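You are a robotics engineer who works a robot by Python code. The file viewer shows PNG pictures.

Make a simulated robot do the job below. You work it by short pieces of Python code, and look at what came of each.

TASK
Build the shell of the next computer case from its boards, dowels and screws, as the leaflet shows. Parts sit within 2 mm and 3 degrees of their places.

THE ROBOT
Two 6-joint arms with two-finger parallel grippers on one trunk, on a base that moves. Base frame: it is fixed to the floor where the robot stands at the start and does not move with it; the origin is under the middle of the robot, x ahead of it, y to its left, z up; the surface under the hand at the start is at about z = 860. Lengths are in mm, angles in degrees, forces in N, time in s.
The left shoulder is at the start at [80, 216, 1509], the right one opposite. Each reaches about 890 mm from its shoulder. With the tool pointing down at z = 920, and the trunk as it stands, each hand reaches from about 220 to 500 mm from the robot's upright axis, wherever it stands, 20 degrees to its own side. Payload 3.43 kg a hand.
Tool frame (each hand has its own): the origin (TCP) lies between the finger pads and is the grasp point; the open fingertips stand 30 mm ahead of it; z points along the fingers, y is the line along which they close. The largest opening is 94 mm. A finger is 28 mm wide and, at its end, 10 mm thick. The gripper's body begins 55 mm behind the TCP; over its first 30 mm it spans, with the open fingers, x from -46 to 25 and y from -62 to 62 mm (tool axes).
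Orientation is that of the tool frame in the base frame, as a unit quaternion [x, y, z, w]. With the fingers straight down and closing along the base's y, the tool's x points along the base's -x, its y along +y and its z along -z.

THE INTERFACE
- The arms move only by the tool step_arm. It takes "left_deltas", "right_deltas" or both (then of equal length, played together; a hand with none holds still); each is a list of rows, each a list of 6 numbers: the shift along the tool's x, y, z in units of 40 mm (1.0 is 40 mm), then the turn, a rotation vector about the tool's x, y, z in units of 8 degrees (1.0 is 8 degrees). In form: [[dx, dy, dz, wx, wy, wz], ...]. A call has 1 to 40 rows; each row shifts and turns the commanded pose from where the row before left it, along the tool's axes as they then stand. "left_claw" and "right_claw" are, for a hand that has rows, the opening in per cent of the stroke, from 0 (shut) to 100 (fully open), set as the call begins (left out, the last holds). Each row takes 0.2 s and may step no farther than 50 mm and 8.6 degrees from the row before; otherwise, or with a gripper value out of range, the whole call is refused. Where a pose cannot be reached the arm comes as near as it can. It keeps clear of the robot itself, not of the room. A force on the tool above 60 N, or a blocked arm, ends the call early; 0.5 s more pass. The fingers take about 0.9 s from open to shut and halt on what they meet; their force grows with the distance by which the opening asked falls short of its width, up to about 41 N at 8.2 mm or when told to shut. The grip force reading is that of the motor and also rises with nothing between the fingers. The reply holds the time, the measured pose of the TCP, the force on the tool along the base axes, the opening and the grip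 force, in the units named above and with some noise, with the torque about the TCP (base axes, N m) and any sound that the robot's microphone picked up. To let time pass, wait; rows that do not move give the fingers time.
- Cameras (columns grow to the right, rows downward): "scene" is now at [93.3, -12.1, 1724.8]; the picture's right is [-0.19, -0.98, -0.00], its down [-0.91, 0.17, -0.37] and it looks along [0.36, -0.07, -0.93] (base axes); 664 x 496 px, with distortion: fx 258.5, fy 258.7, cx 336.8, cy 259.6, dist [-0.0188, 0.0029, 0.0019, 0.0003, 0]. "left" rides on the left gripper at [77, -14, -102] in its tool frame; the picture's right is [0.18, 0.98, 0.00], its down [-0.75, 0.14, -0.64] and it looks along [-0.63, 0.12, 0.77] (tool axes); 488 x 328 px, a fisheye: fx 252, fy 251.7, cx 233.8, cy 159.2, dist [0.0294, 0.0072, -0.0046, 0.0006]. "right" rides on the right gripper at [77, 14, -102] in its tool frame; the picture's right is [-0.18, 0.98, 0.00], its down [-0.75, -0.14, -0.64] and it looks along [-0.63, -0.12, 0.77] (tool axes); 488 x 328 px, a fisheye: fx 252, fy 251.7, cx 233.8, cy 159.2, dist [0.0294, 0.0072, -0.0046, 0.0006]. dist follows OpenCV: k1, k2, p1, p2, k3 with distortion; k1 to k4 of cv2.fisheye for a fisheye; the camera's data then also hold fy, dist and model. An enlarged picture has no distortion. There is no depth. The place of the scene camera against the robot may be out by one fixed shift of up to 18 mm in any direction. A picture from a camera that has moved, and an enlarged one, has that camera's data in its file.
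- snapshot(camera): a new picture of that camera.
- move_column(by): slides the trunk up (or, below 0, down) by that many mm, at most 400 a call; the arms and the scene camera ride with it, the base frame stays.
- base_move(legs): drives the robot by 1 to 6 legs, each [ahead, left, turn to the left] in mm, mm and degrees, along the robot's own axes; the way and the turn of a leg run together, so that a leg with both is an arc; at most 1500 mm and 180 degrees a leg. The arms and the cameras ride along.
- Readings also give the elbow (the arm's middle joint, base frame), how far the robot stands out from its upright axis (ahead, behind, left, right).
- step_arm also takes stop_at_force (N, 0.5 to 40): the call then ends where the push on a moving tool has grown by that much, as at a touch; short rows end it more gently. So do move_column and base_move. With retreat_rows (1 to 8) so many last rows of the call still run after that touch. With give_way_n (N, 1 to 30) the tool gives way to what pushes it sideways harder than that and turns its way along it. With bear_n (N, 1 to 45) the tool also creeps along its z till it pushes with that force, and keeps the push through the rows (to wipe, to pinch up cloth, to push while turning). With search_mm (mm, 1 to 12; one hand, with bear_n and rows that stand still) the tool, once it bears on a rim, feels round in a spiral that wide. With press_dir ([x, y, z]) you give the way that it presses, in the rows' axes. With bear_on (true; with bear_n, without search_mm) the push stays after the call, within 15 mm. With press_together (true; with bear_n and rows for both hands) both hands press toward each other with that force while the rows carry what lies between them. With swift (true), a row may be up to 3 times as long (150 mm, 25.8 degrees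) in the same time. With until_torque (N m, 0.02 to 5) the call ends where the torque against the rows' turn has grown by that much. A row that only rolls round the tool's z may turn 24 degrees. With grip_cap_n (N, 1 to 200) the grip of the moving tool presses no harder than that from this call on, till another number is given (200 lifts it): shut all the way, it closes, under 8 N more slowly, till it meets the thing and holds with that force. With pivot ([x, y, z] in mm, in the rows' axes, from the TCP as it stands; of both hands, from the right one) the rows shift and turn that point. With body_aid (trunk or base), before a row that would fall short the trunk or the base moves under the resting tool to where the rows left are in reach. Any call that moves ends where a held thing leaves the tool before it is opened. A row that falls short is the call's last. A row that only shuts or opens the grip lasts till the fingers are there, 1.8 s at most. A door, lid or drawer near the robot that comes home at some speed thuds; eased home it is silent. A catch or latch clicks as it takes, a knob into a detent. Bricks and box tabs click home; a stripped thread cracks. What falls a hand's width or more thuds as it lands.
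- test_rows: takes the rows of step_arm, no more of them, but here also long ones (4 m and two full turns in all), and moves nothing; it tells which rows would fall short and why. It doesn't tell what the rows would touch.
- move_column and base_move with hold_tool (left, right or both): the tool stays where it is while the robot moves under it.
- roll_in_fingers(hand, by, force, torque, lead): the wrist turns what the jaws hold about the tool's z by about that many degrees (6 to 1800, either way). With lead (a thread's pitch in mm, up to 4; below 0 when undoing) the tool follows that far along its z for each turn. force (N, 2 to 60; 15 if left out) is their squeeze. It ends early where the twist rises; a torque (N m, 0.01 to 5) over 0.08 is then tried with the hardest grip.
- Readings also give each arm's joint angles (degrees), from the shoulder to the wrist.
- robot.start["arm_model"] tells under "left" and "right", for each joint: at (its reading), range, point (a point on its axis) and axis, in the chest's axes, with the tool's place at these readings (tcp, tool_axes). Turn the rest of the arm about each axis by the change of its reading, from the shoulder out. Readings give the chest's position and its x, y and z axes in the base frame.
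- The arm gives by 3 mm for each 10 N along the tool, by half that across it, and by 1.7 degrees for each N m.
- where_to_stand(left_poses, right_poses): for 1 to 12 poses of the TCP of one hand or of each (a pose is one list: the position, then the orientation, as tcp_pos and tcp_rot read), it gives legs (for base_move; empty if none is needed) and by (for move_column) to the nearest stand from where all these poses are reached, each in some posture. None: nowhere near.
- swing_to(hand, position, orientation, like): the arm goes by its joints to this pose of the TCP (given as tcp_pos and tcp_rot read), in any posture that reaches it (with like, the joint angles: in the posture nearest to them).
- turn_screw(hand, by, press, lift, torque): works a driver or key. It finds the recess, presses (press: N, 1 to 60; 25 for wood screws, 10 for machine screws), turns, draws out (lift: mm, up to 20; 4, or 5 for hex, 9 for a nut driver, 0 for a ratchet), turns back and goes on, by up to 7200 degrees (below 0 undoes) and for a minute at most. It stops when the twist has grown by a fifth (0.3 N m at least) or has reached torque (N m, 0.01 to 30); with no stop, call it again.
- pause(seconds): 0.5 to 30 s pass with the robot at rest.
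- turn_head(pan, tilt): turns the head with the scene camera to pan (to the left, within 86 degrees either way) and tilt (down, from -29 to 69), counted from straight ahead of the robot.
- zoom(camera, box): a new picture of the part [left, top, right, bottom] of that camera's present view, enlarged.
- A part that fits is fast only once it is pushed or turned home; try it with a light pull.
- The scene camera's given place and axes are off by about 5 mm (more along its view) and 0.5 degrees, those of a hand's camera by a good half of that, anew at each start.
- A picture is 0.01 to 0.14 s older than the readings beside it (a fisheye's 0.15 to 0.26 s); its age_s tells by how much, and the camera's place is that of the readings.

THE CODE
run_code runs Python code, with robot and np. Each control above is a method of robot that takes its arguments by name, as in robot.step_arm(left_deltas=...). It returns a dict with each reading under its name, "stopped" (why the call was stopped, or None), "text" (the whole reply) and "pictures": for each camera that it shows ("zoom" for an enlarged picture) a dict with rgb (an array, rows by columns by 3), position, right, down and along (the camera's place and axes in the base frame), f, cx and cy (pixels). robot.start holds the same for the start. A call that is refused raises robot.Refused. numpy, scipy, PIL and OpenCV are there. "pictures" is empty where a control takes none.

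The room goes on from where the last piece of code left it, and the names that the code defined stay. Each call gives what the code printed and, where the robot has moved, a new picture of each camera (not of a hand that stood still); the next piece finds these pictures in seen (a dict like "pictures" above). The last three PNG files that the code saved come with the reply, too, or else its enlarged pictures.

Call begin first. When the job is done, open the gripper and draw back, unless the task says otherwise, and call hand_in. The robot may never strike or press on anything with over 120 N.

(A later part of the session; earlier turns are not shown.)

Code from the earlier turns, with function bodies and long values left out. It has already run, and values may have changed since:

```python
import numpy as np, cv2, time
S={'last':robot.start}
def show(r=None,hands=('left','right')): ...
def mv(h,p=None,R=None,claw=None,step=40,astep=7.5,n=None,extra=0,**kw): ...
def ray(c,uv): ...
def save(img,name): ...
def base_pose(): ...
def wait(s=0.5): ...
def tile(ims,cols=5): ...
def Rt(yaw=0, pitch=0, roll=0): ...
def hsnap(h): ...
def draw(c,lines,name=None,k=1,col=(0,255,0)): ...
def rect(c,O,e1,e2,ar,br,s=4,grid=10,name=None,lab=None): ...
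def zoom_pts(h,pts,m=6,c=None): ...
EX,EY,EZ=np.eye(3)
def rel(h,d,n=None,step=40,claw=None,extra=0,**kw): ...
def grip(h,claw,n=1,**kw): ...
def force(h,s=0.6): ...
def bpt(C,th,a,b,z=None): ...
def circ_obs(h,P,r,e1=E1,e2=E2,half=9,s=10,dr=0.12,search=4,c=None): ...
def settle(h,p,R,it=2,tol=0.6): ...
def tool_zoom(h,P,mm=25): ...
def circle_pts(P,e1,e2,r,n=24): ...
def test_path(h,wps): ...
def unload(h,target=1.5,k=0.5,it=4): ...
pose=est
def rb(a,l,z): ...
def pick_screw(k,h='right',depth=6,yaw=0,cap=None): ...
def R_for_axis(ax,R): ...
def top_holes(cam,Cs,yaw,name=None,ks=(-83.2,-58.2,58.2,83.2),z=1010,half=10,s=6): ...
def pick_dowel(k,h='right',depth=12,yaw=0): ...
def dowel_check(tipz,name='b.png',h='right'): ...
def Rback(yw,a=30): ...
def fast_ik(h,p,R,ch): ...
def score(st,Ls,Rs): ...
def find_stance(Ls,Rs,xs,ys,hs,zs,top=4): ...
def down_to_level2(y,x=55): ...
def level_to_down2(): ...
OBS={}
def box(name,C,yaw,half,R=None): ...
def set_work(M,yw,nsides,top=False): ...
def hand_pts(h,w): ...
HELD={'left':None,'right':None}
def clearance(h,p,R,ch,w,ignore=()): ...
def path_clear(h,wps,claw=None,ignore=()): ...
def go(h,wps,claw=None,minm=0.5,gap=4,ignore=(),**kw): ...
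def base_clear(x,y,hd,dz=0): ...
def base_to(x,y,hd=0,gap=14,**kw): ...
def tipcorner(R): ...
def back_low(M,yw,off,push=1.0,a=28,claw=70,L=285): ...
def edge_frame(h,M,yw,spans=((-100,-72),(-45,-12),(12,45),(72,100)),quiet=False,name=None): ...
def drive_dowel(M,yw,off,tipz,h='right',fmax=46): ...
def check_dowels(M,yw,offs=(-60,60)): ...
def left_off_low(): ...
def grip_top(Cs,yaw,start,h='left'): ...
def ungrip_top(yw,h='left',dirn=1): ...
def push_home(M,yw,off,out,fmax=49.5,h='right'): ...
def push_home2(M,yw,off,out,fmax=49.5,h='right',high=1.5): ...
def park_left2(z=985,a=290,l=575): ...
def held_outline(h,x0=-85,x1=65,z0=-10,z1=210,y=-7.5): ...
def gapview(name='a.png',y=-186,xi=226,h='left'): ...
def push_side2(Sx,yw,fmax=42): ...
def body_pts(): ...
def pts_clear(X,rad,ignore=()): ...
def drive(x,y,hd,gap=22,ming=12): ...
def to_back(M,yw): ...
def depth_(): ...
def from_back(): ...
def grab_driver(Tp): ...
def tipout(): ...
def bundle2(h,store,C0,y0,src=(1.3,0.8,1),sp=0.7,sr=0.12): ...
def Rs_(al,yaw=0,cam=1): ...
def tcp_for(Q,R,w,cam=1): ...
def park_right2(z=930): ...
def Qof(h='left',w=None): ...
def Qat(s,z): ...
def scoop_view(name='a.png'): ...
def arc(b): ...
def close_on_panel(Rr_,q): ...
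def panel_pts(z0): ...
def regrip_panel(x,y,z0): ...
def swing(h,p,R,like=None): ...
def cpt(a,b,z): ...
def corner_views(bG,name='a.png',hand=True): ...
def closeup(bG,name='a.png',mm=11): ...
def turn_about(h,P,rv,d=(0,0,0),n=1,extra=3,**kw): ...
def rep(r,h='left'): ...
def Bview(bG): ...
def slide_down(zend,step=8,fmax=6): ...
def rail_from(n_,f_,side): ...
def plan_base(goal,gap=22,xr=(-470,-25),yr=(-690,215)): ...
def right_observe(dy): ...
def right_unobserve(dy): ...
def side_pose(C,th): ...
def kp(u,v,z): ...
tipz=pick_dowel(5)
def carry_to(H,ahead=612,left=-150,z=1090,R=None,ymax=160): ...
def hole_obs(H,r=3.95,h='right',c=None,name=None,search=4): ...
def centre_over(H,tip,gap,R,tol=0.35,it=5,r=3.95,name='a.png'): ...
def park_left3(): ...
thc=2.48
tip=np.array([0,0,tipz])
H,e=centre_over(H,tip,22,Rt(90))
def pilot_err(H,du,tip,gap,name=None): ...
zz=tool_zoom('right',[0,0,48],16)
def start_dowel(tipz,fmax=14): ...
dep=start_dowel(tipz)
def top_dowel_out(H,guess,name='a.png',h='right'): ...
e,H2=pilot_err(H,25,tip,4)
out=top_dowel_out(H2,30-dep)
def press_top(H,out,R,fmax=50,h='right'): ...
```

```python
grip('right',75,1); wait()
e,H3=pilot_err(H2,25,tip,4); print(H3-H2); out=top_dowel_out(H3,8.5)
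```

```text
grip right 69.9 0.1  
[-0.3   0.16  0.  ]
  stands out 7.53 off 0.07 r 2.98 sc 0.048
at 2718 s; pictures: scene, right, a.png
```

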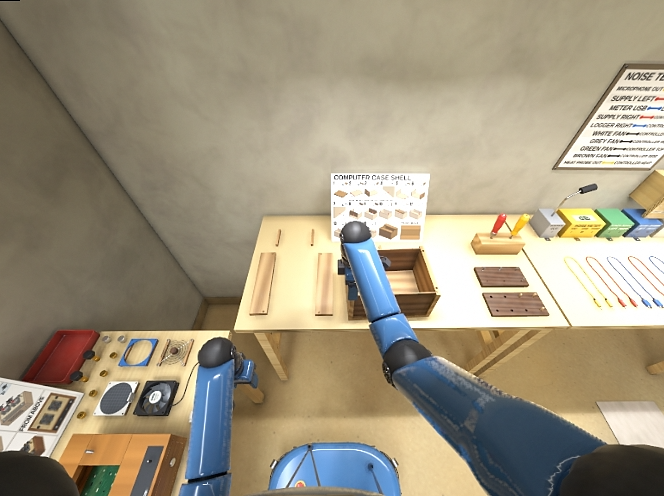

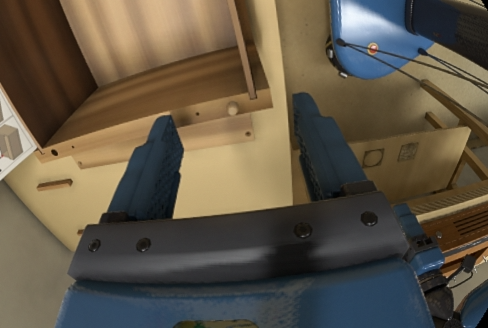

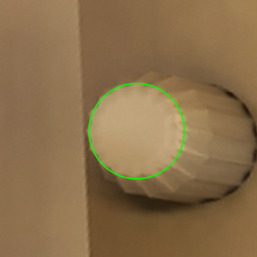

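```python
DOW={'FL':H3.copy()}; box('dFL',H3+[0,0,4],0,[4,4,4])
def to_holder():
    p=pose('right')[0]; go('right',(np.array([p[0],p[1],1090]),pose('right')[1]))
    go('right',(rb(612,-200,1090),Rt(45)))
    drive(-185,-330,0)
    go('right',[(rb(540,-220,1020),Rt(10)),((300,-560,965),Rt(0))])
def aim_dowel(H,du,tipz):
    tip=np.array([0,0,tipz]); R=Rt(90)
    mv('right',H+[0,0,22]-R.apply(tip),R,step=10); wait()
    o=hole_obs(H,search=7); assert o['sc']>0.06; H=o['P']
    H,e=centre_over(H,tip,22,R,tol=0.8,it=3)
    rel('right',e*[0.5,0.5,1]+[0,0,-18],n=4); wait()
    for i in range(5):
        e,H2=pilot_err(H,du,tip,4); print(e)
        if np.hypot(e[0],e[1])<0.5: break
        if i<4: rel('right',e*[0.7,0.7,0]); wait()
    zz=tool_zoom('right',[0,0,48],16); draw(zz,[circle_pts([0,0,tipz-1.3],EX,EY,4),circle_pts([0,0,tipz+4],EX,EY,4)],'b.png',1.2)
    return H2
to_holder(); tipz=pick_dowel(6); print(tipz); dowel_check(tipz,'c.png'); HELD['right']=np.array([[0,0,tipz]])
H=kp(-83.2,-142.5,1010); carry_to(H); H2=aim_dowel(H,25,tipz)
```

```text
path [(-321.0, 167.0, 0.0), (-321.0, 167.0, 0.0), (-185, -330, 0)] 22
base [-184.  -339.2    0.7] [-184.3, -340.6, 0.8]
  offset [ -0.22   1.13 -18.93] 2.83 0.048
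  offset [ -0.08  -0.02 -19.01] 2.84 0.047
  grip right 6.1 40.5  
  F [0.26 0.05 0.01]
t 2737.0 stopped: None
  right [328.4, -556.6, 966.9] x [-1.0, -0.002, 0.002] z [-0.002, -0.002, -1.0] F [0.2, 0.4, -0.1] T [0.02, 0.0, 0.03] w 6.1 g 41.0
49.0080394597976
path [(-186.0, -340.0, 1.0), (-186.0, -340.0, 0.0), (-330.0, -33.0, 0.0)] 22
base [-329.9  -31.6    1.1] [-330.0, -30.0, 1.5]
  hole [ 278.26 -181.81 1010.  ] 3.97 err [ 0.9   0.15 -0.17] tilt [-0.09 -0.05]
  hole [ 278.29 -180.34 1010.  ] 3.97 err [-0.32  0.19 -0.91] tilt [-0.09 -0.01]
[ 0.62 -0.27  0.34]
[-0.1  -0.76 -0.28]
[-0.05 -0.69 -0.21]
[ 0.42 -0.29  1.6 ]
[-0.52  0.59  0.52]
at 2754 s; pictures: scene, right, left, c.png, a.png, b.png
```

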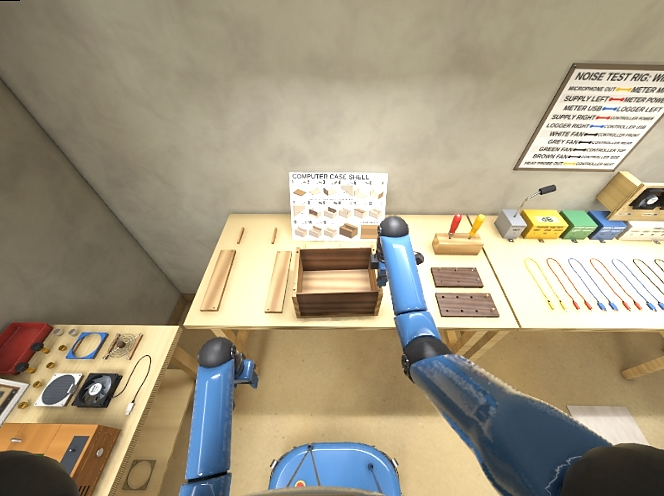

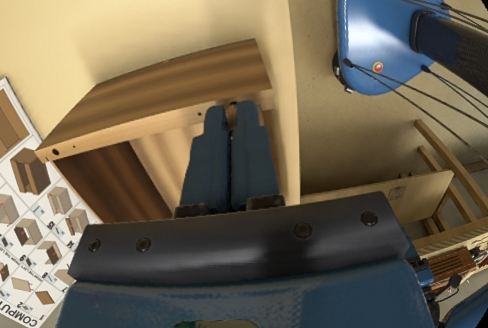

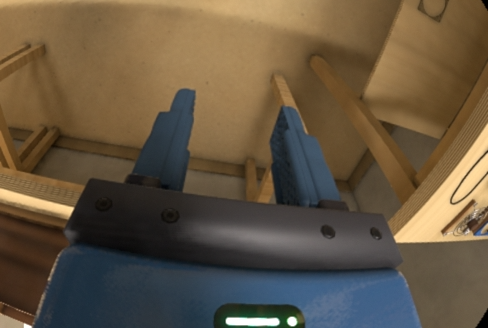

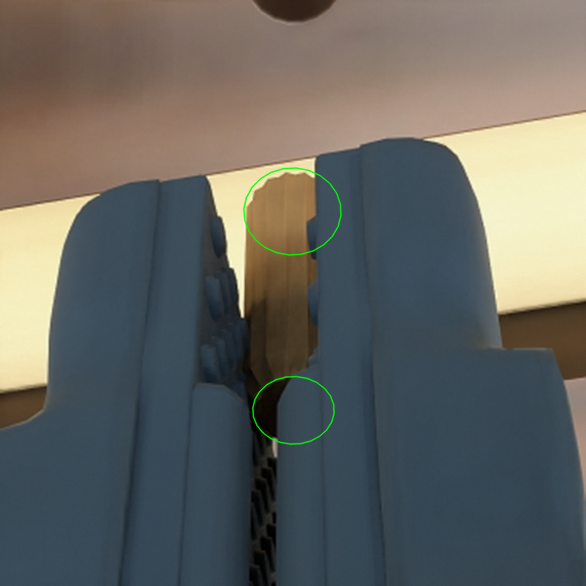

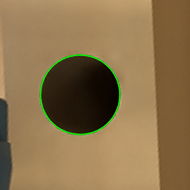

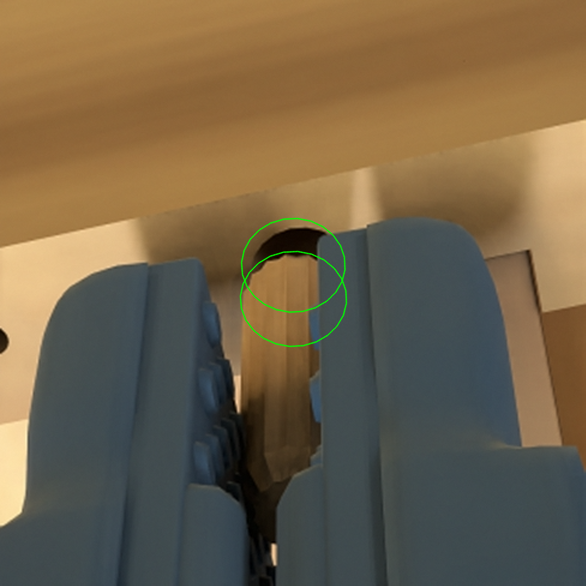

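```python
def fit_dowel(H2,du,tipz,corr=(0,0)):
    rel('right',[corr[0],corr[1],-1.5],n=1)
    dep=start_dowel(tipz); assert dep>3.5
    HELD['right']=None; grip('right',30,2); r=rel('right',[0,0,32],n=5); grip('right',75,1); wait()
    e,H2=pilot_err(H2,du,tip,4); out=top_dowel_out(H2,30-dep,'b.png'); assert abs(out-(30-dep))<4
    press_top(H2,out,Rt(90)); grip('right',75,1); wait()
    e,H3=pilot_err(H2,du,tip,4); print(H3-H2); out=top_dowel_out(H3,8.0); return H3
DOW['FR']=fit_dowel(H2,25,tipz,(-0.4,0.4)); box('dFR',DOW['FR']+[0,0,4],0,[4,4,4]); print(DOW)
```

```text
depth 0.9 [0.2 0.6 0. ]
  depth 2.9 [0.4 0.6 0.8]
  depth 5.3 [-0.8  0.2  5. ]
  depth 5.8 [-0.8  1.1  6.9]
  depth 8.3 [-1.4  1.9  8.8]
  depth 10.5 [-1.1  0.6  8.8]
  depth 14.3 [-3.6 -0.9 11. ]
  depth 15.8 [-0.6 -0.6 11.4]
  depth 18.0 [-0.8 -1.3 14. ]
  depth 18.5 [-0.58  0.53 12.4 ]
  grip right 28.0 0.1  
  grip right 71.1 0.1  
  stands out 16.87 off 1.56 r 2.61 sc 0.02
Traceback (most recent call last):
  File "code251", line 8, in <module>
    DOW['FR']=fit_dowel(H2,25,tipz,(-0.4,0.4)); box('dFR',DOW['FR']+[0,0,4],0,[4,4,4]); print(DOW)
              ~~~~~~~~~^^^^^^^^^^^^^^^^^^^^^^^
  File "code251", line 5, in fit_dowel
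    e,H2=pilot_err(H2,du,tip,4); out=top_dowel_out(H2,30-dep,'b.png'); assert abs(out-(30-dep))<4
                                                                              ^^^^^^^^^^^^^^^^^^^
AssertionError
at 2767 s; pictures: scene, right, b.png
```

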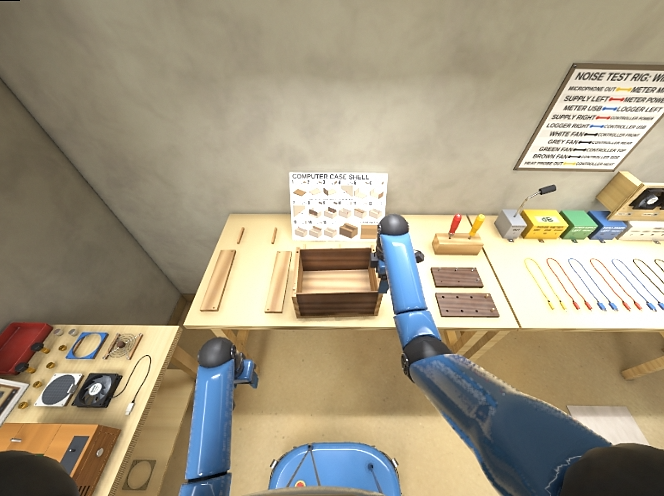

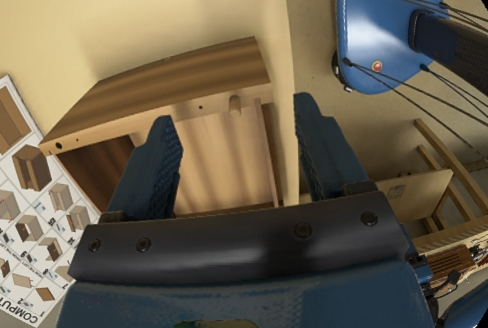

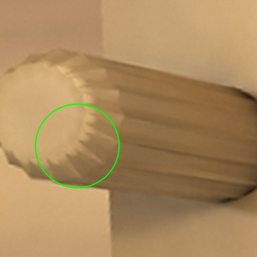

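```python
e,H2=pilot_err(H2,25,tip,4); out=top_dowel_out(H2,22,'b.png'); assert 18<out<26
press_top(H2,out,Rt(90)); grip('right',75,1); wait()
e,H3=pilot_err(H2,25,tip,4); print(H3-H2); out=top_dowel_out(H3,8.0)
DOW['FR']=H3; box('dFR',H3+[0,0,4],0,[4,4,4]); print(DOW,np.linalg.norm(DOW['FL']-DOW['FR']))
```

```text
stands out 21.00 off 0.01 r 3.02 sc 0.033
  grip right 0.1 31.2  
  out 20.7 [-0.03 -0.27  2.12] [0.14 0.51]
  out 20.8 [ 0.26 -0.77  8.63] [0.43 0.61]
  out 20.5 [ 0.55  0.08 16.05] [1.27 1.77]
  out 19.0 [-1.14 -0.1  21.16] [-0.43  1.64]
  out 17.4 [-2.03  0.75 24.39] [-0.49  1.45]
  out 15.5 [ 1.06  0.28 28.77] [0.68 0.18]
  out 14.2 [ 1.27  1.36 31.4 ] [1.13 1.08]
  out 12.2 [ 1.49  1.13 36.75] [1.46 1.21]
  out 10.9 [-1.14  0.45 40.56] [1.78 2.02]
  out 9.7 [ 2.83  2.24 42.77] [1.73 1.33]
  out 8.1 [ 2.79  1.76 45.53] [1.62 1.34]
  out 7.5 [ 1.31  0.97 45.09] [0.26 0.52]
  out 8.4 [-4.16  1.05 49.1 ] [-1.86  1.88]
  grip right 38.1 0.1  
  grip right 70.0 0.1  
[0.55 0.09 0.  ]
  stands out 7.74 off 0.13 r 3.03 sc 0.041
{'FL': array([ 266.01,  103.39, 1010.  ]), 'FR': array([ 278.11, -181.13, 1010.  ])} 284.7854815341355
at 2793 s; pictures: scene, right, b.png, a.png
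```

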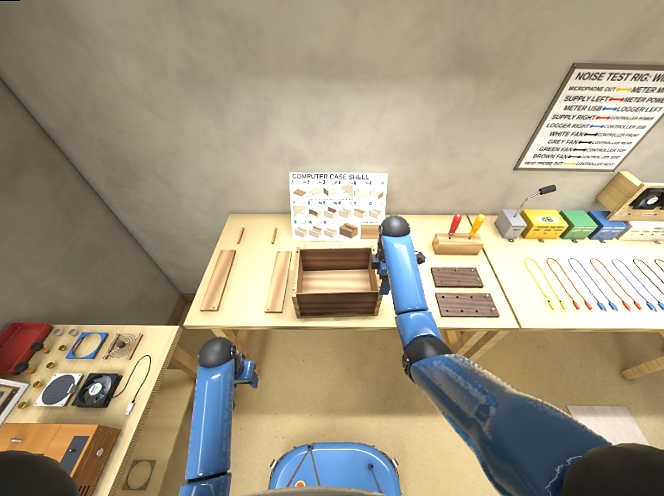

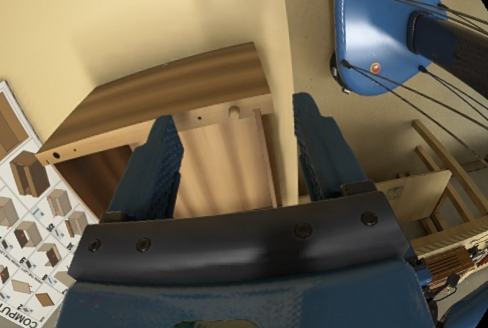

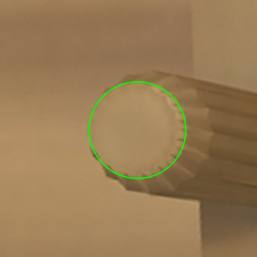

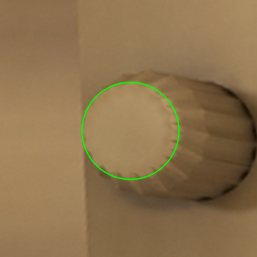

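```python
d=DOW['FL']-DOW['FR']; thc=np.degrees(np.arctan2(d[1],d[0]))-90; Cc=bpt((DOW['FL']+DOW['FR'])/2*[1,1,0],thc,83.2,0); print(Cc,thc); box('case',kp(0,0,935),thc,[110,150,75])
def right_to_park():
    p,R=pose('right'); go('right',(np.array([p[0],p[1],max(p[2],1085)]),R))
    go('right',[(rb(600,-330,1085),Rt(45)),(rb(400,-520,990),Rt(-20)),park_right2()])
right_to_park()
go('left',[(rb(480,300,1000),Rt(0))],claw=100)
drive(-260,0,0)
def measure_rail(gn,gf,side):
    go('left',((gn[0]+10,gn[1]-side*20+0,1010),Rt(0))); wait(); o1=circ_obs('left',[gn[0],gn[1],875],4.18,half=12,s=8,search=7)
    drive(-130,min(gn[1]-216,170),0) 
    go('left',((gf[0]-110,gf[1]-side*20,975),Rt(0))); wait(); o2=circ_obs('left',[gf[0],gf[1],875],4.18,half=12,s=8,search=7)
    print(o1['P'],o1['sc'],o2['P'],o2['sc']); save(tile([o1['im'],o2['im']]),'a.png'); assert min(o1['sc'],o2['sc'])>0.04
    return rail_from(o1['P'],o2['P'],side)
CR2,thR2=measure_rail((266.5,217),(551.5,217),1); print(CR2)
```

```text
[355.18 -35.33   0.  ] 2.4357358458767777
path [(-330.0, -31.0, 1.0), (-330.0, -31.0, 0.0), (-260, 0, 0)] 22
base [-258.9   -0.8   -0.1] [-258.3, -3.7, -0.2]
path [(-258.0, -0.0, -0.0), (-258.0, -0.0, 0.0), (-130, 1, 0)] 18.6
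base [-133.2    1.5   -0.1] [-131.1, -1.0, -0.0]
[267.28 218.44 875.  ] 0.05058104544878006 [551.87 217.   875.  ] 0.060699768364429474
length 284.5920456982435 yaw -0.29027114580629604
[409.47 198.02 875.  ]
at 2810 s; pictures: scene, right, left, a.png
```

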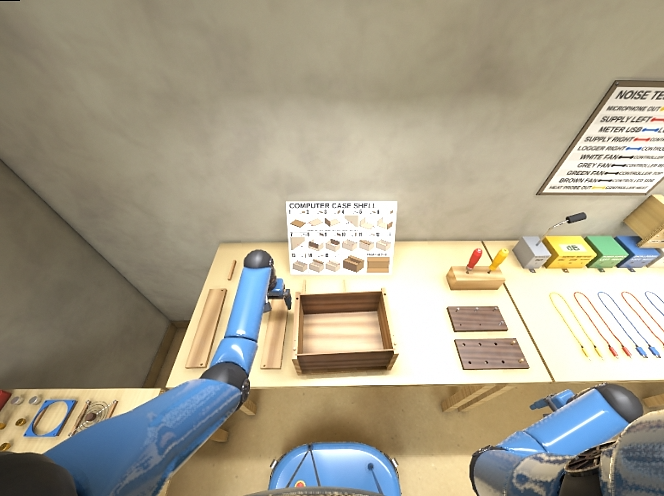

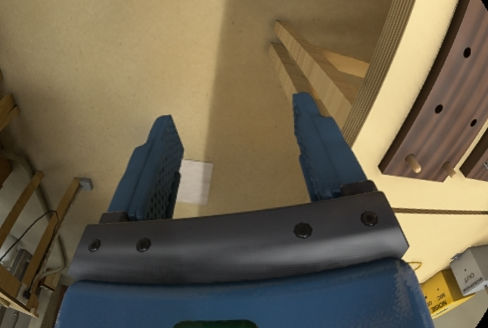

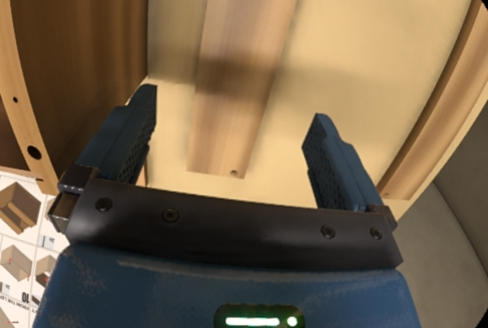

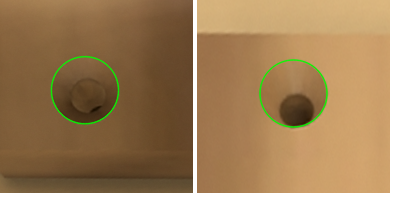

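```python
def pick_rail(CR,thR,name):
    R=Rt(thR); P=np.array([CR[0],CR[1],893.]); OBS.pop(name,None)
    go('left',[(P+[0,0,40],R)],claw=90); settle('left',P+[0,0,40],R,1)
    r=mv('left',P,R,n=10,stop_at_force=3); assert not r['stopped']; settle('left',P,R,3)
    grip('left',0,2); F=force('left'); p,R0=pose('left'); off=R0.inv().apply([CR[0],CR[1],860]-p); print('rail bottom centre in tool',off,F,S['last']['left_wrist_torque']); assert 63<S['last']['left_width']<66
    r=rel('left',[0,0,30],n=5); print(force('left'),S['last']['left_wrist_torque'])
    HELD['left']=np.array([[x,y,z] for x in np.linspace(-150,150,13) for y in(-32.5,32.5) for z in(18,33)]); off[1]=0
    return off
offR=pick_rail(CR2,thR2,'R2')
go('left',[((470,215,1000),Rt(0)),((520,215,1100),Rt(0)),((520,215,1100),Rt(-90+thc))],step=30,astep=6)
PR=kp(-77.5,0,1010); b=base_pose(); p=pose('left')[0]; drive(PR[0]-(p[0]-b[0])+10,PR[1]-(p[1]-b[1]),0)
Rr_=Rt(-90+thc); mv('left',PR+[0,0,14]-Rr_.apply(offR),Rr_,step=10,stop_at_force=4); settle('left',PR+[0,0,14]-Rr_.apply(offR),Rr_,2); show()
go('right',[(rb(400,-520,990),Rt(-20)),(rb(600,-200,1085),Rt(45)),(kp(-58,-190,1085),Rt(90+thc))],claw=100); wait()
c=hsnap('right'); save(c['rgb'],'a.png')
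```

```text
grip left 64.5 41.1  
rail bottom centre in tool [-0.22 -0.66 33.05] [0.35 0.22 0.09] [-0.02, 0.29, 0.0]
[ 0.57 -0.16 -2.27] [-0.04, -0.01, -0.04]
path [(-131.0, 1.0, -0.0), (-131.0, 1.0, 0.0), (-363.0, -254.0, 0.0)] 22
base [-368.  -252.8    0.1] [-369.7, -255.9, 0.3]
t 2836.4 stopped: None
  left [276.6, -38.3, 1056.3] x [-0.042, 0.999, 0.003] z [-0.0, 0.003, -1.0] F [-1.0, -0.2, -3.0] T [-0.02, -0.03, 0.01] w 64.5 g 41.1
  right [-139.5, -843.8, 930.0] x [-0.344, 0.939, 0.0] z [0.0, 0.0, -1.0] F [-0.2, -0.1, -0.8] T [-0.01, -0.01, -0.03] w 70.0 g 0.0
at 2843 s; pictures: scene, right, left, a.png
```

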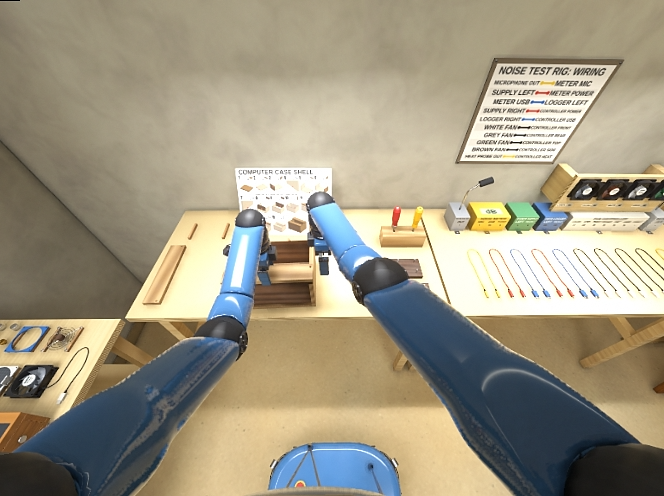

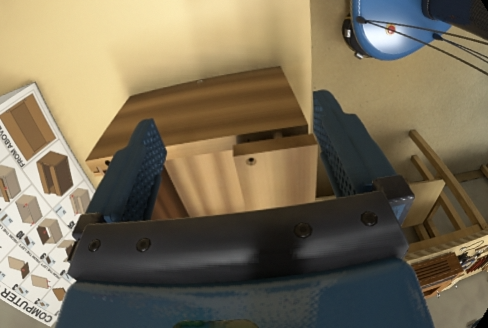

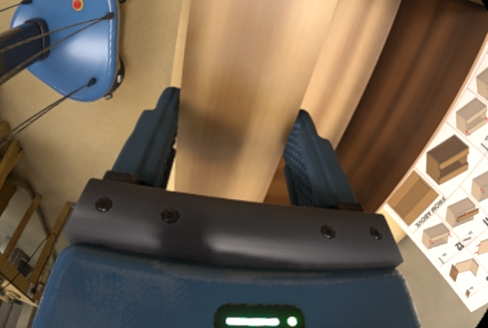

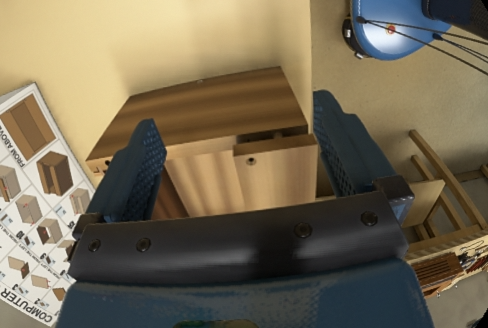

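```python
def rail_end_view(u0,gap,name='a.png',v=-150):
    c=hsnap('right'); U=bpt([0,0,0],thc,1,0); V=np.cross(EZ,U)
    z=zoom_pts('right',[kp(u0-45,v,1000),kp(u0+45,v,1000),kp(u0-45,v+15,1028+gap),kp(u0+45,v+15,1028+gap)],3,c)
    im=rect(z,kp(0,v,0),U,EZ,(u0-42,u0+42),(1002,1036+gap),12,5); save(im,name); return c
c=rail_end_view(-77.5,14)
o1=circ_obs('right',kp(-58.2,-142.5,1039),4.18,half=9,s=12,search=4,c=c); o2=circ_obs('right',kp(-58.2,-142.5,1010),1.27,half=6,s=12,search=3,c=c)
print(o1['P']-kp(-58.2,-142.5,1039),o1['r'],o1['sc'],o2['P']-kp(-58.2,-142.5,1010),o2['r'],o2['sc']); save(tile([o1['im'],o2['im']]),'b.png')
z=zoom_pts('scene',[kp(-120,-160,1000),kp(-30,-160,1045),kp(-120,0,1000)],3); save(z['rgb'],'c.png')
```

```text
[-0.79 -0.24  0.  ] 4.155743794624928 0.07604175060987473 [-0.37  0.31  0.  ] 1.2522187182018751 0.058466583490371704
at 2843 s; pictures: a.png, b.png, c.png
```

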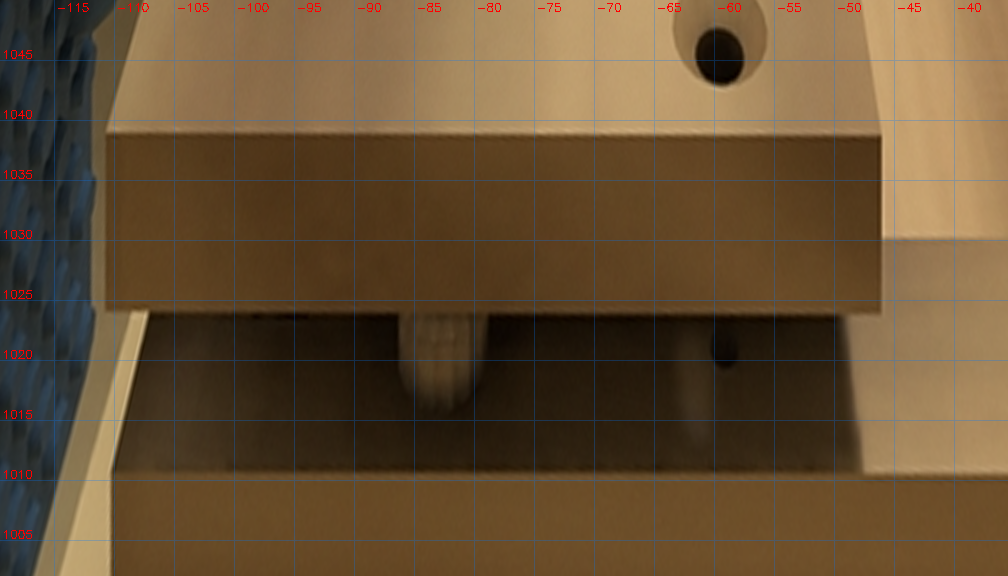

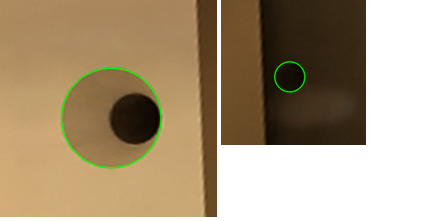

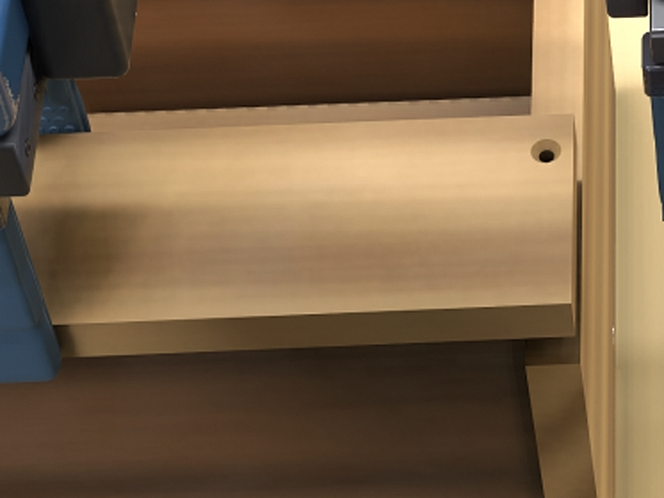

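```python
def railgap(): 
    p,R=pose('left'); return (p+R.apply(offR))[2]-1010
rel('left',[0.4,0.1,-3],n=2); wait(); print(railgap())
for i in range(9):
    r=rel('left',[0,0,-1.5],n=1,extra=3); F=r['left_mean force']; print(round(railgap(),1),F,r['left_wrist_torque'])
    if F[2]>6: break
c=rail_end_view(-77.5,6)
```

```text
10.673461182983374
9.3 [-0.16, -0.28, -1.9] [-0.05, 0.01, 0.0]
8.1 [0.23, -0.04, -2.13] [0.01, 0.02, -0.02]
7.2 [0.35, 0.25, -2.16] [0.01, 0.05, 0.01]
4.7 [-1.74, 0.05, -0.94] [-0.21, 0.02, 0.0]
4.7 [-1.43, 0.45, 0.47] [-0.04, 0.06, 0.03]
4.5 [-1.07, 0.33, 3.84] [-0.06, 0.0, -0.03]
4.4 [-1.02, 0.41, 5.46] [-0.03, 0.06, -0.01]
4.0 [-1.04, 2.07, 7.36] [-0.12, 0.07, -0.03]
at 2852 s; pictures: scene, left, a.png
```

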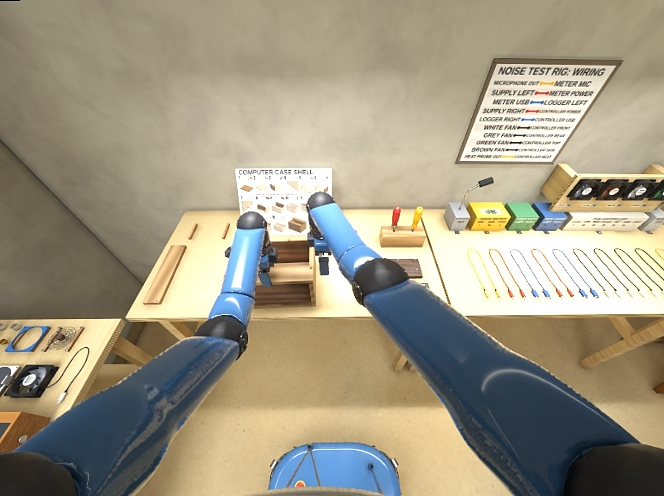

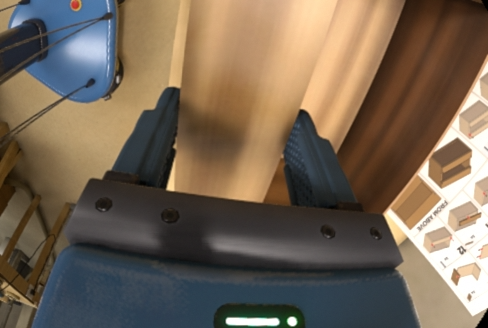

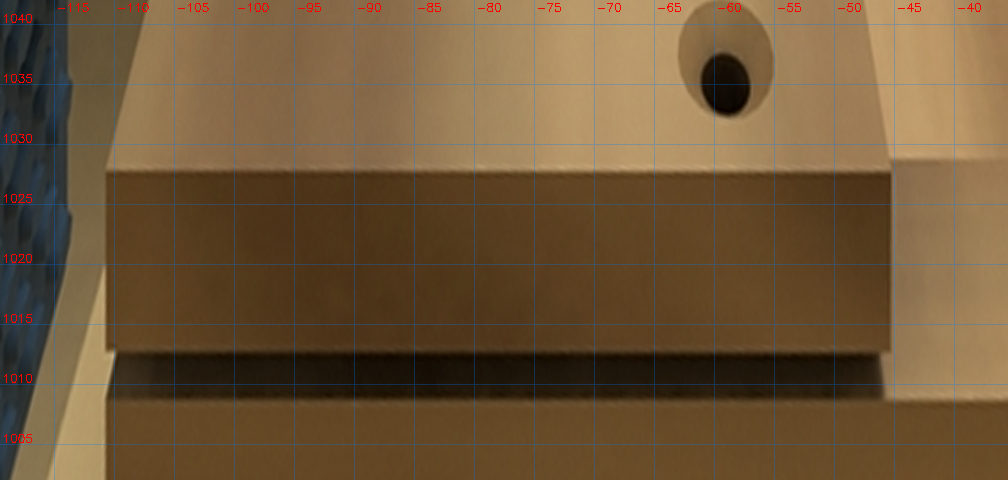

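```python
F=np.array(r['left_mean force'])
for i in range(12):
    lat=np.clip(0.1*F[:2]*(np.abs(F[:2])>1.5),-1,1)
    r=rel('left',[lat[0],lat[1],-2.5],n=2,extra=3); F=np.array(r['left_mean force']); g=railgap(); print(round(g,1),F,r['left_wrist_torque'])
    if F[2]>36 or g<-3 or r['stopped']: break
rel('left',[0,0,F[2]*0.28],n=5); wait(); print(S['last']['left_mean force'])
c=rail_end_view(-77.5,3)
```

```text
3.7 [-1.39  0.58 10.46] [-0.16, 0.1, 0.02]
3.4 [ 0.36  0.65 13.11] [0.04, 0.11, 0.01]
2.4 [-0.37  0.82 16.25] [-0.12, 0.14, -0.02]
2.4 [-1.13  1.03 19.23] [-0.09, 0.23, -0.01]
2.5 [-1.54 -0.1  21.14] [0.02, 0.25, 0.07]
0.5 [-1.89  1.57 24.29] [-0.01, 0.33, -0.02]
0.2 [-4.16  0.34 28.27] [-0.11, 0.38, 0.02]
0.6 [-3.33  0.82 33.11] [0.0, 0.3, -0.02]
-2.9 [-0.88  0.48 32.73] [0.03, 0.31, 0.0]
-4.7 [-0.79  1.63 32.52] [-0.04, 0.26, -0.05]
[0.23, 0.84, 16.9]
at 2864 s; pictures: scene, left, a.png
```

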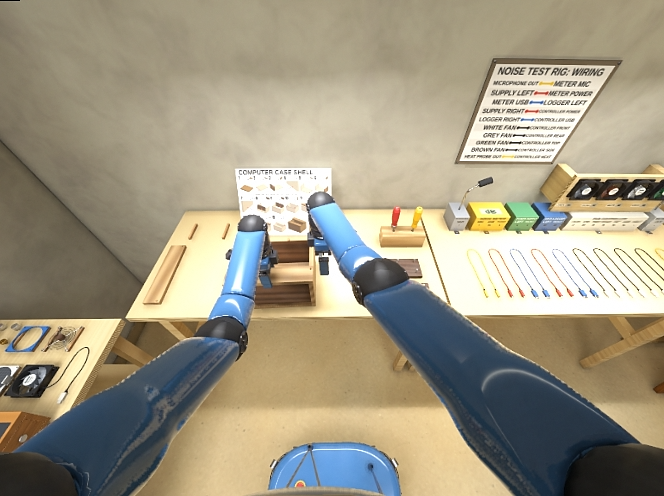

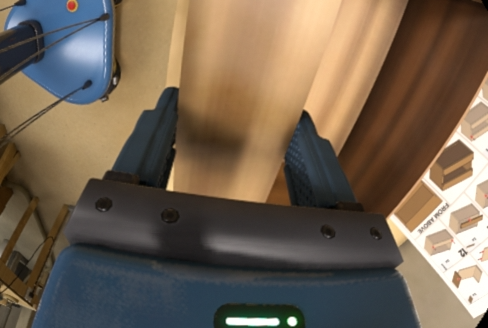

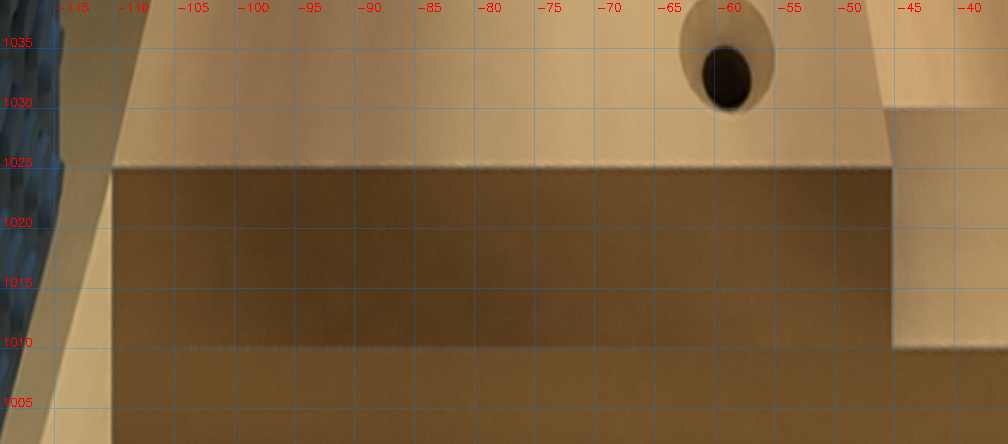

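```python
unload('left',3,0.45); grip('left',100,2); HELD['left']=None; r=rel('left',[0,0,45],n=6,stop_at_force=5); assert not r['stopped']
OBS.pop('dFL');OBS.pop('dFR'); box('railF',kp(-77.5,0,1017.5),thc,[32.5,150,7.5])
def press_at(h,P,R,fmax=32):
    go(h,(P+[0,0,30+12],R),claw=0); assert S['last'][h+'_width']<1
    r=mv(h,P+[0,0,30+2],R,n=4,stop_at_force=5); F=np.zeros(3)
    for i in range(16):
        lat=np.clip(0.1*F[:2]*(np.abs(F[:2])>1.5),-1,1)
        r=rel(h,[lat[0],lat[1],-3],n=2,extra=3); F=np.array(r.get(h+'_mean force',r[h+'_wrist_force'])); print('  %.1f'%(pose(h)[0][2]-30-P[2]),F)
        if F[2]>fmax or r['stopped']: break
    rel(h,[0,0,15],n=6); rel(h,[0,0,25],n=3)
press_at('left',kp(-83,134,1025),Rt(-90+thc))
go('left',(kp(-77,190,1085),Rt(-90+thc)),claw=100); wait()
def end_view(h,u0,v,name):
    c=hsnap(h); U=bpt([0,0,0],thc,1,0)
    z=zoom_pts(h,[kp(u0-45,v,1000),kp(u0+45,v,1000),kp(u0-45,v-15*np.sign(v),1028),kp(u0+45,v-15*np.sign(v),1028)],3,c)
    return rect(z,kp(0,v,0),U,EZ,(u0-42,u0+42),(1002,1039),12,0,name)
end_view('left',-77.5,150,'a.png'); end_view('right',-77.5,-150,'b.png');
```

```text
unloaded [ 3.46 -1.27  2.61]
  grip left 93.6 0.1  
  0.0 [0.44 0.32 2.66]
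  0.7 [1.06 0.33 8.38]
  0.6 [ 0.1   0.2  12.86]
  0.6 [-0.93  0.27 17.88]
  0.9 [-1.16  1.24 23.04]
  0.5 [-2.01 -0.56 27.76]
  -0.1 [-0.42  0.95 31.2 ]
  0.5 [-2.54  1.28 37.89]
at 2887 s; pictures: scene, left, a.png, b.png
```

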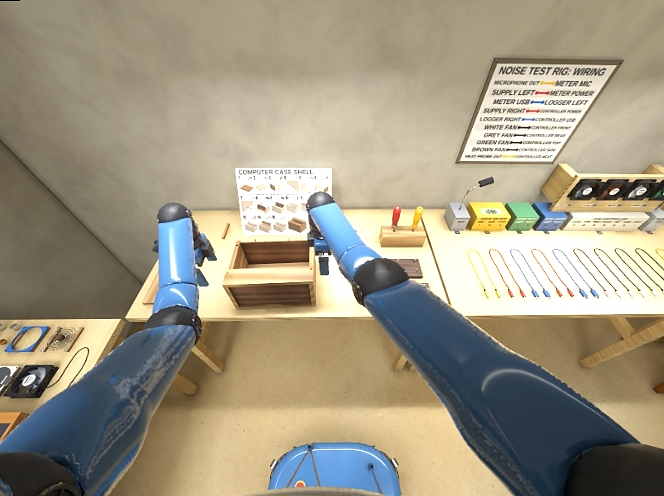

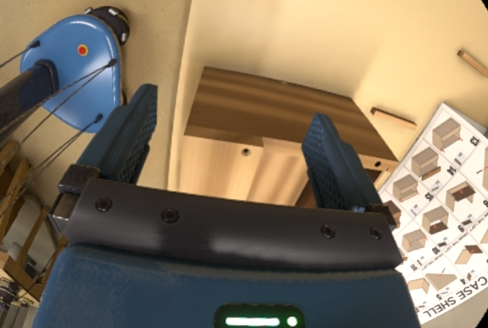

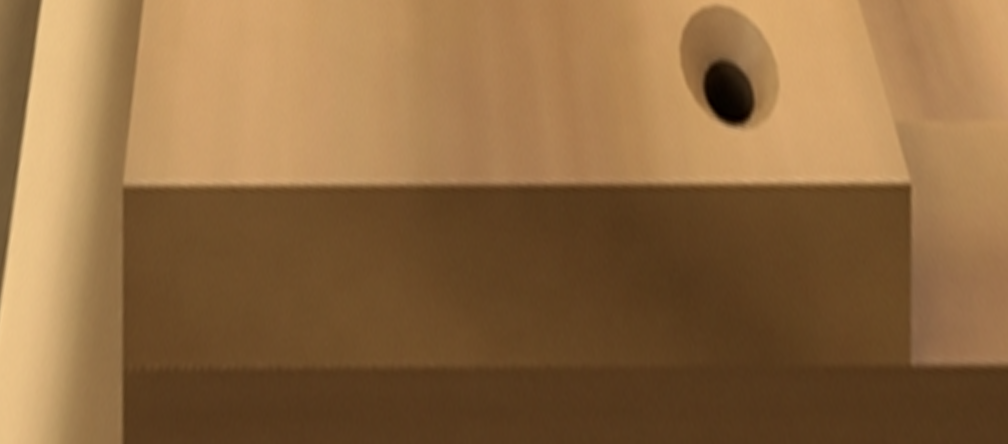

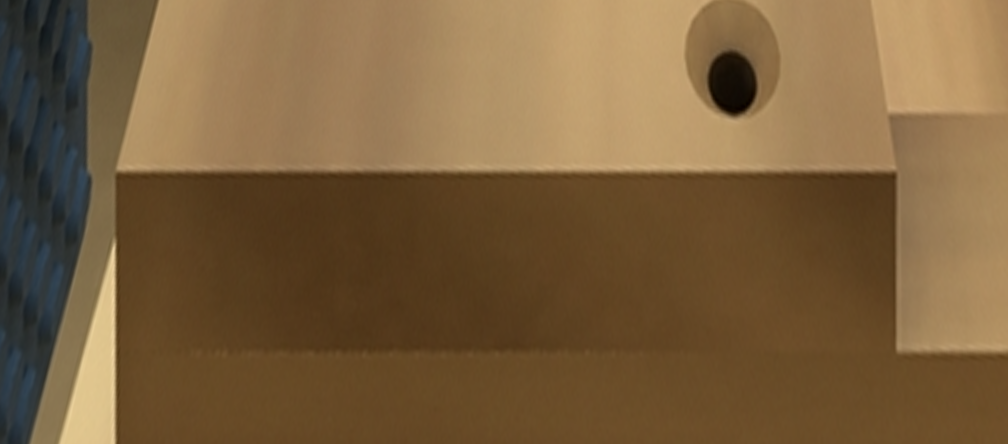

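```python
print(test_path('left',[(rb(500,330,1050),Rt(-30)),(rb(295,255,930),Rt(0))]))
go('left',[(rb(560,380,1075),Rt(-45)),(rb(400,300,985),Rt(0)),(rb(305,255,935),Rt(0))])
def to_screws():
    p,R=pose('right'); go('right',(np.array([p[0],p[1],max(p[2],1110)]),R))
    go('right',(rb(640,-200,1110),Rt(45)))
    drive(-150,-330,0)
    go('right',[(rb(560,-220,1030),Rt(10)),((400,-545,965),Rt(0))])
OBS['screws']=(np.array([425.,-529,877]),OBS['screws'][1],OBS['screws'][2])
go('right',(pose('right')[0]+[-20,-40,10],Rt(70)))
to_screws()
def screw_check(name='b.png',hd=(0,0,24),ax=(0,0,1)):
    ax=np.array(ax,float)/np.linalg.norm(ax); hd=np.array(hd,float); zz=tool_zoom('right',[0,0,45],16)
    draw(zz,[[hd,hd+ax*35],circle_pts(hd+ax*31,EX,EY,2),circle_pts(hd,EX,EY,3.85)],name,1.3)
o=pick_screw(4); screw_check()
```

```text
every row is in reach
path [(-368.0, -252.0, 0.0), (-368.0, -252.0, 0.0), (-150, -330, 0)] 22
base [-148.2 -331.5    0.1] [-146.3, -330.0, 0.3]
  offset [ -1.92   0.22 -23.5 ] 3.92 0.077
  offset [  0.1    0.32 -23.12] 3.92 0.074
  grip right 6.0 41.1  
  F [-0.07  0.02  0.07]
t 2912.5 stopped: None
  right [451.5, -530.0, 973.4] x [-1.0, -0.004, -0.0] z [-0.0, 0.006, -1.0] F [-0.8, 0.0, -0.3] T [0.01, 0.04, -0.01] w 6.0 g 40.9
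at 2913 s; pictures: scene, right, left, b.png
```

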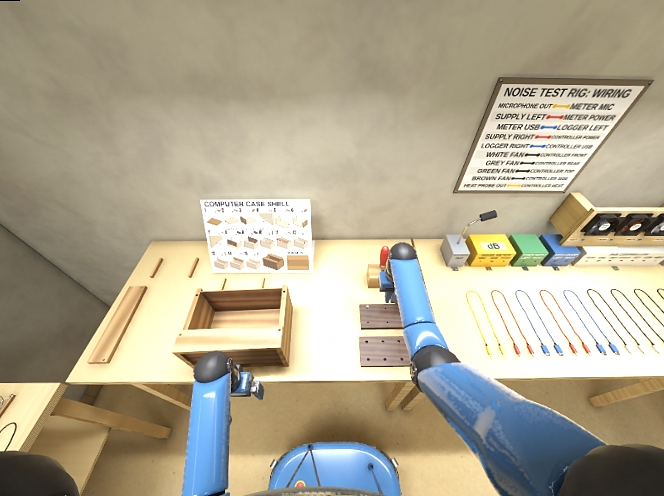

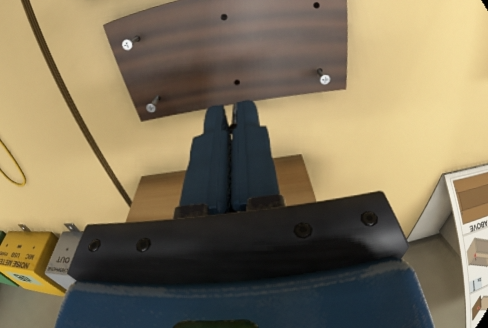

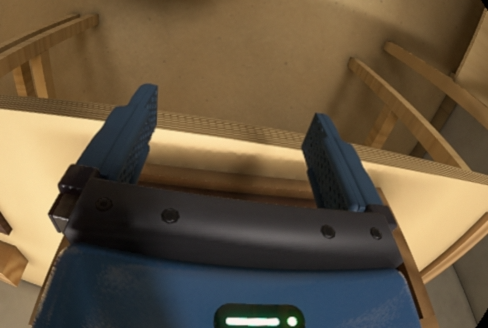

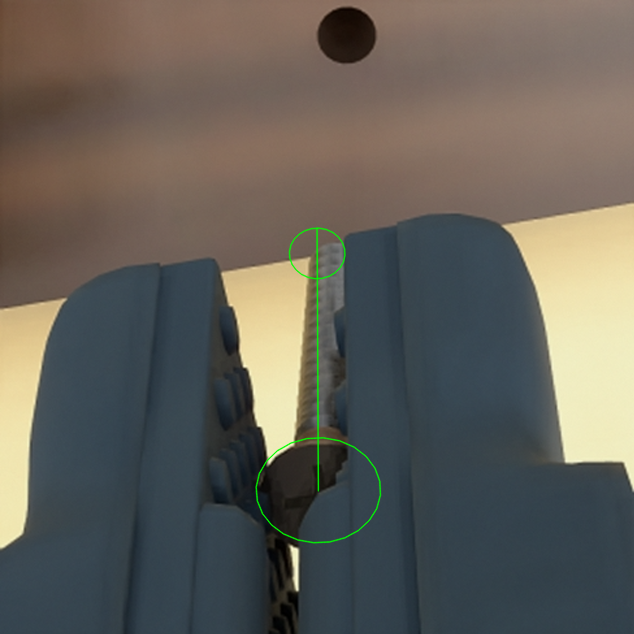

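```python
def aim_screw(H,hd,ax):
    ax=np.array(ax,float)/np.linalg.norm(ax); tip=np.array(hd)+ax*35; R=R_for_axis(ax,Rt(90))
    HELD['right']=np.array([tip]); carry_to(H,ahead=665,z=1118,R=R)
    mv('right',H+[0,0,24]-R.apply(tip),R,step=10); wait()
    o=hole_obs(H,4.18,search=6); print(o['P'],o['sc']); assert o['sc']>0.035; H=o['P']
    for gap in (24,14):
        mv('right',H+[0,0,gap]-R.apply(tip),R,step=6)
        for i in range(3):
            wait(); o=hole_obs(H,4.18,search=2.5,name='a.png'); p,R0=pose('right')
            if o['sc']>0.035: H=o['P']
            e=H+[0,0,gap]-(p+R0.apply(tip)); print('  ',gap,H,round(o['r'],2),round(o['sc'],3),e)
            if np.hypot(e[0],e[1])<0.75 or i==2: break
            rel('right',e*[0.7,0.7,0])
    rel('right',e*[0.5,0.5,1]+[0,0,-11],n=3); wait()
    zz=tool_zoom('right',[0,0,55],16); draw(zz,[[hd,tip],circle_pts(tip-ax*4,EX,EY,2),circle_pts(tip+ax*3,EX,EY,4.18)],'b.png',1.3)
    return H,tip
HS,tipS=aim_screw(kp(-58.2,142.5,1025),(0,0.1,23.1),(-0.022,0.04,1))
```

```text
path [(-147.0, -330.0, 0.0), (-147.0, -330.0, 0.0), (-352.0, 160.0, 0.0)] 22
base [-352.5  163.8    0.4] [-352.5, 164.5, 0.4]
[ 291.09  104.93 1025.  ] 0.07434524595737457
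   24 [ 291.61  104.93 1025.  ] 4.19 0.073 [-0.35 -0.57 -0.05]
   14 [ 291.5   104.15 1025.  ] 4.2 0.069 [-0.09  0.55  0.02]
at 2925 s; pictures: scene, right, left, a.png, b.png
```

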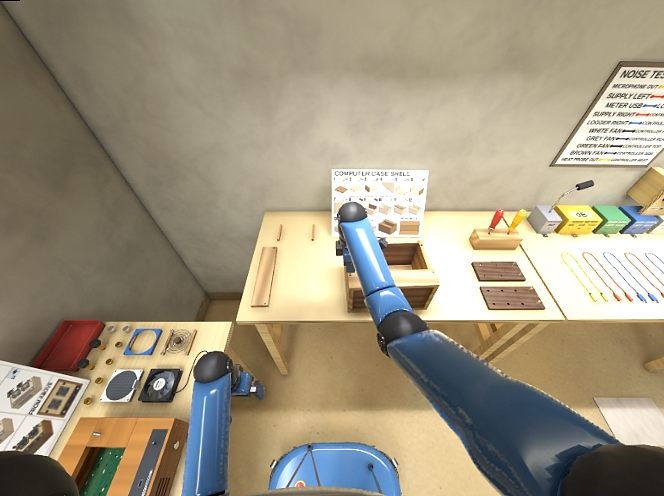

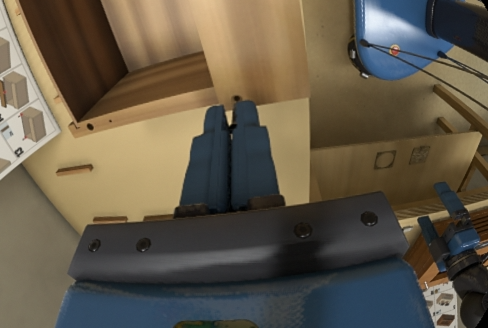

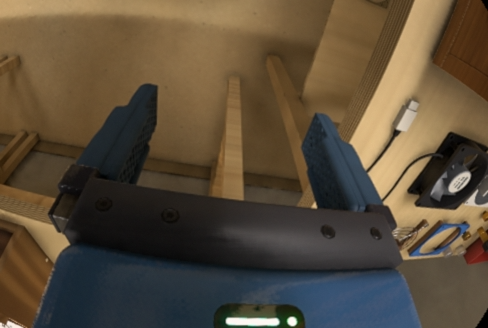

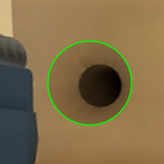

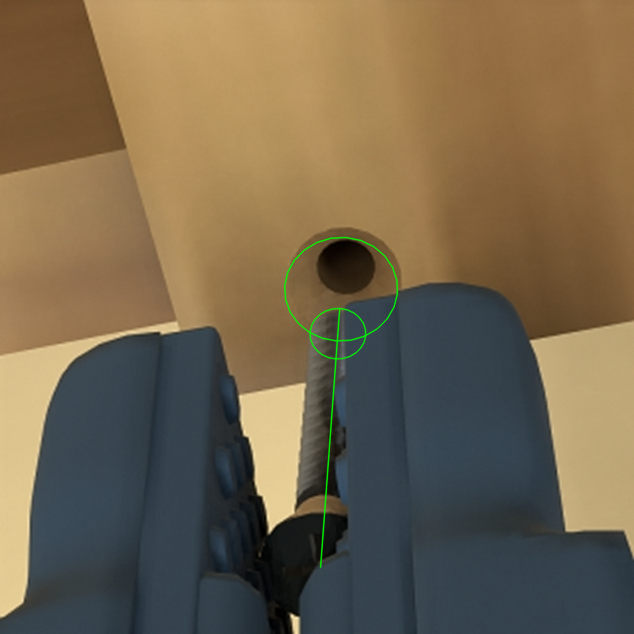

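```python
import inspect
HELD['right']=None
def tipz_(tip): 
    p,R=pose('right'); return p+R.apply(tip)
print(tipz_(tipS)-HS, force('right'))
for i in range(4):
    r=rel('right',[0,0,-2.5],n=2,stop_at_force=7); F=force('right',0.5); print(tipz_(tipS)-HS,F)
    if r['stopped'] or F[2]>4: break
zz=tool_zoom('right',[0,0,50],16); draw(zz,[],'b.png',1.3)
```

```text
[-0.3   1.79  3.28] [ 0.2   0.25 -0.24]
[0.97 1.38 1.18] [ 0.31  0.17 -0.24]
[-0.48  0.69 -0.95] [-0.07  0.   -0.22]
[ 0.11  0.73 -3.9 ] [-0.02 -0.29  0.45]
[-0.72  0.61 -6.42] [-0.03 -0.13  0.16]
at 2931 s; pictures: scene, right, b.png
```

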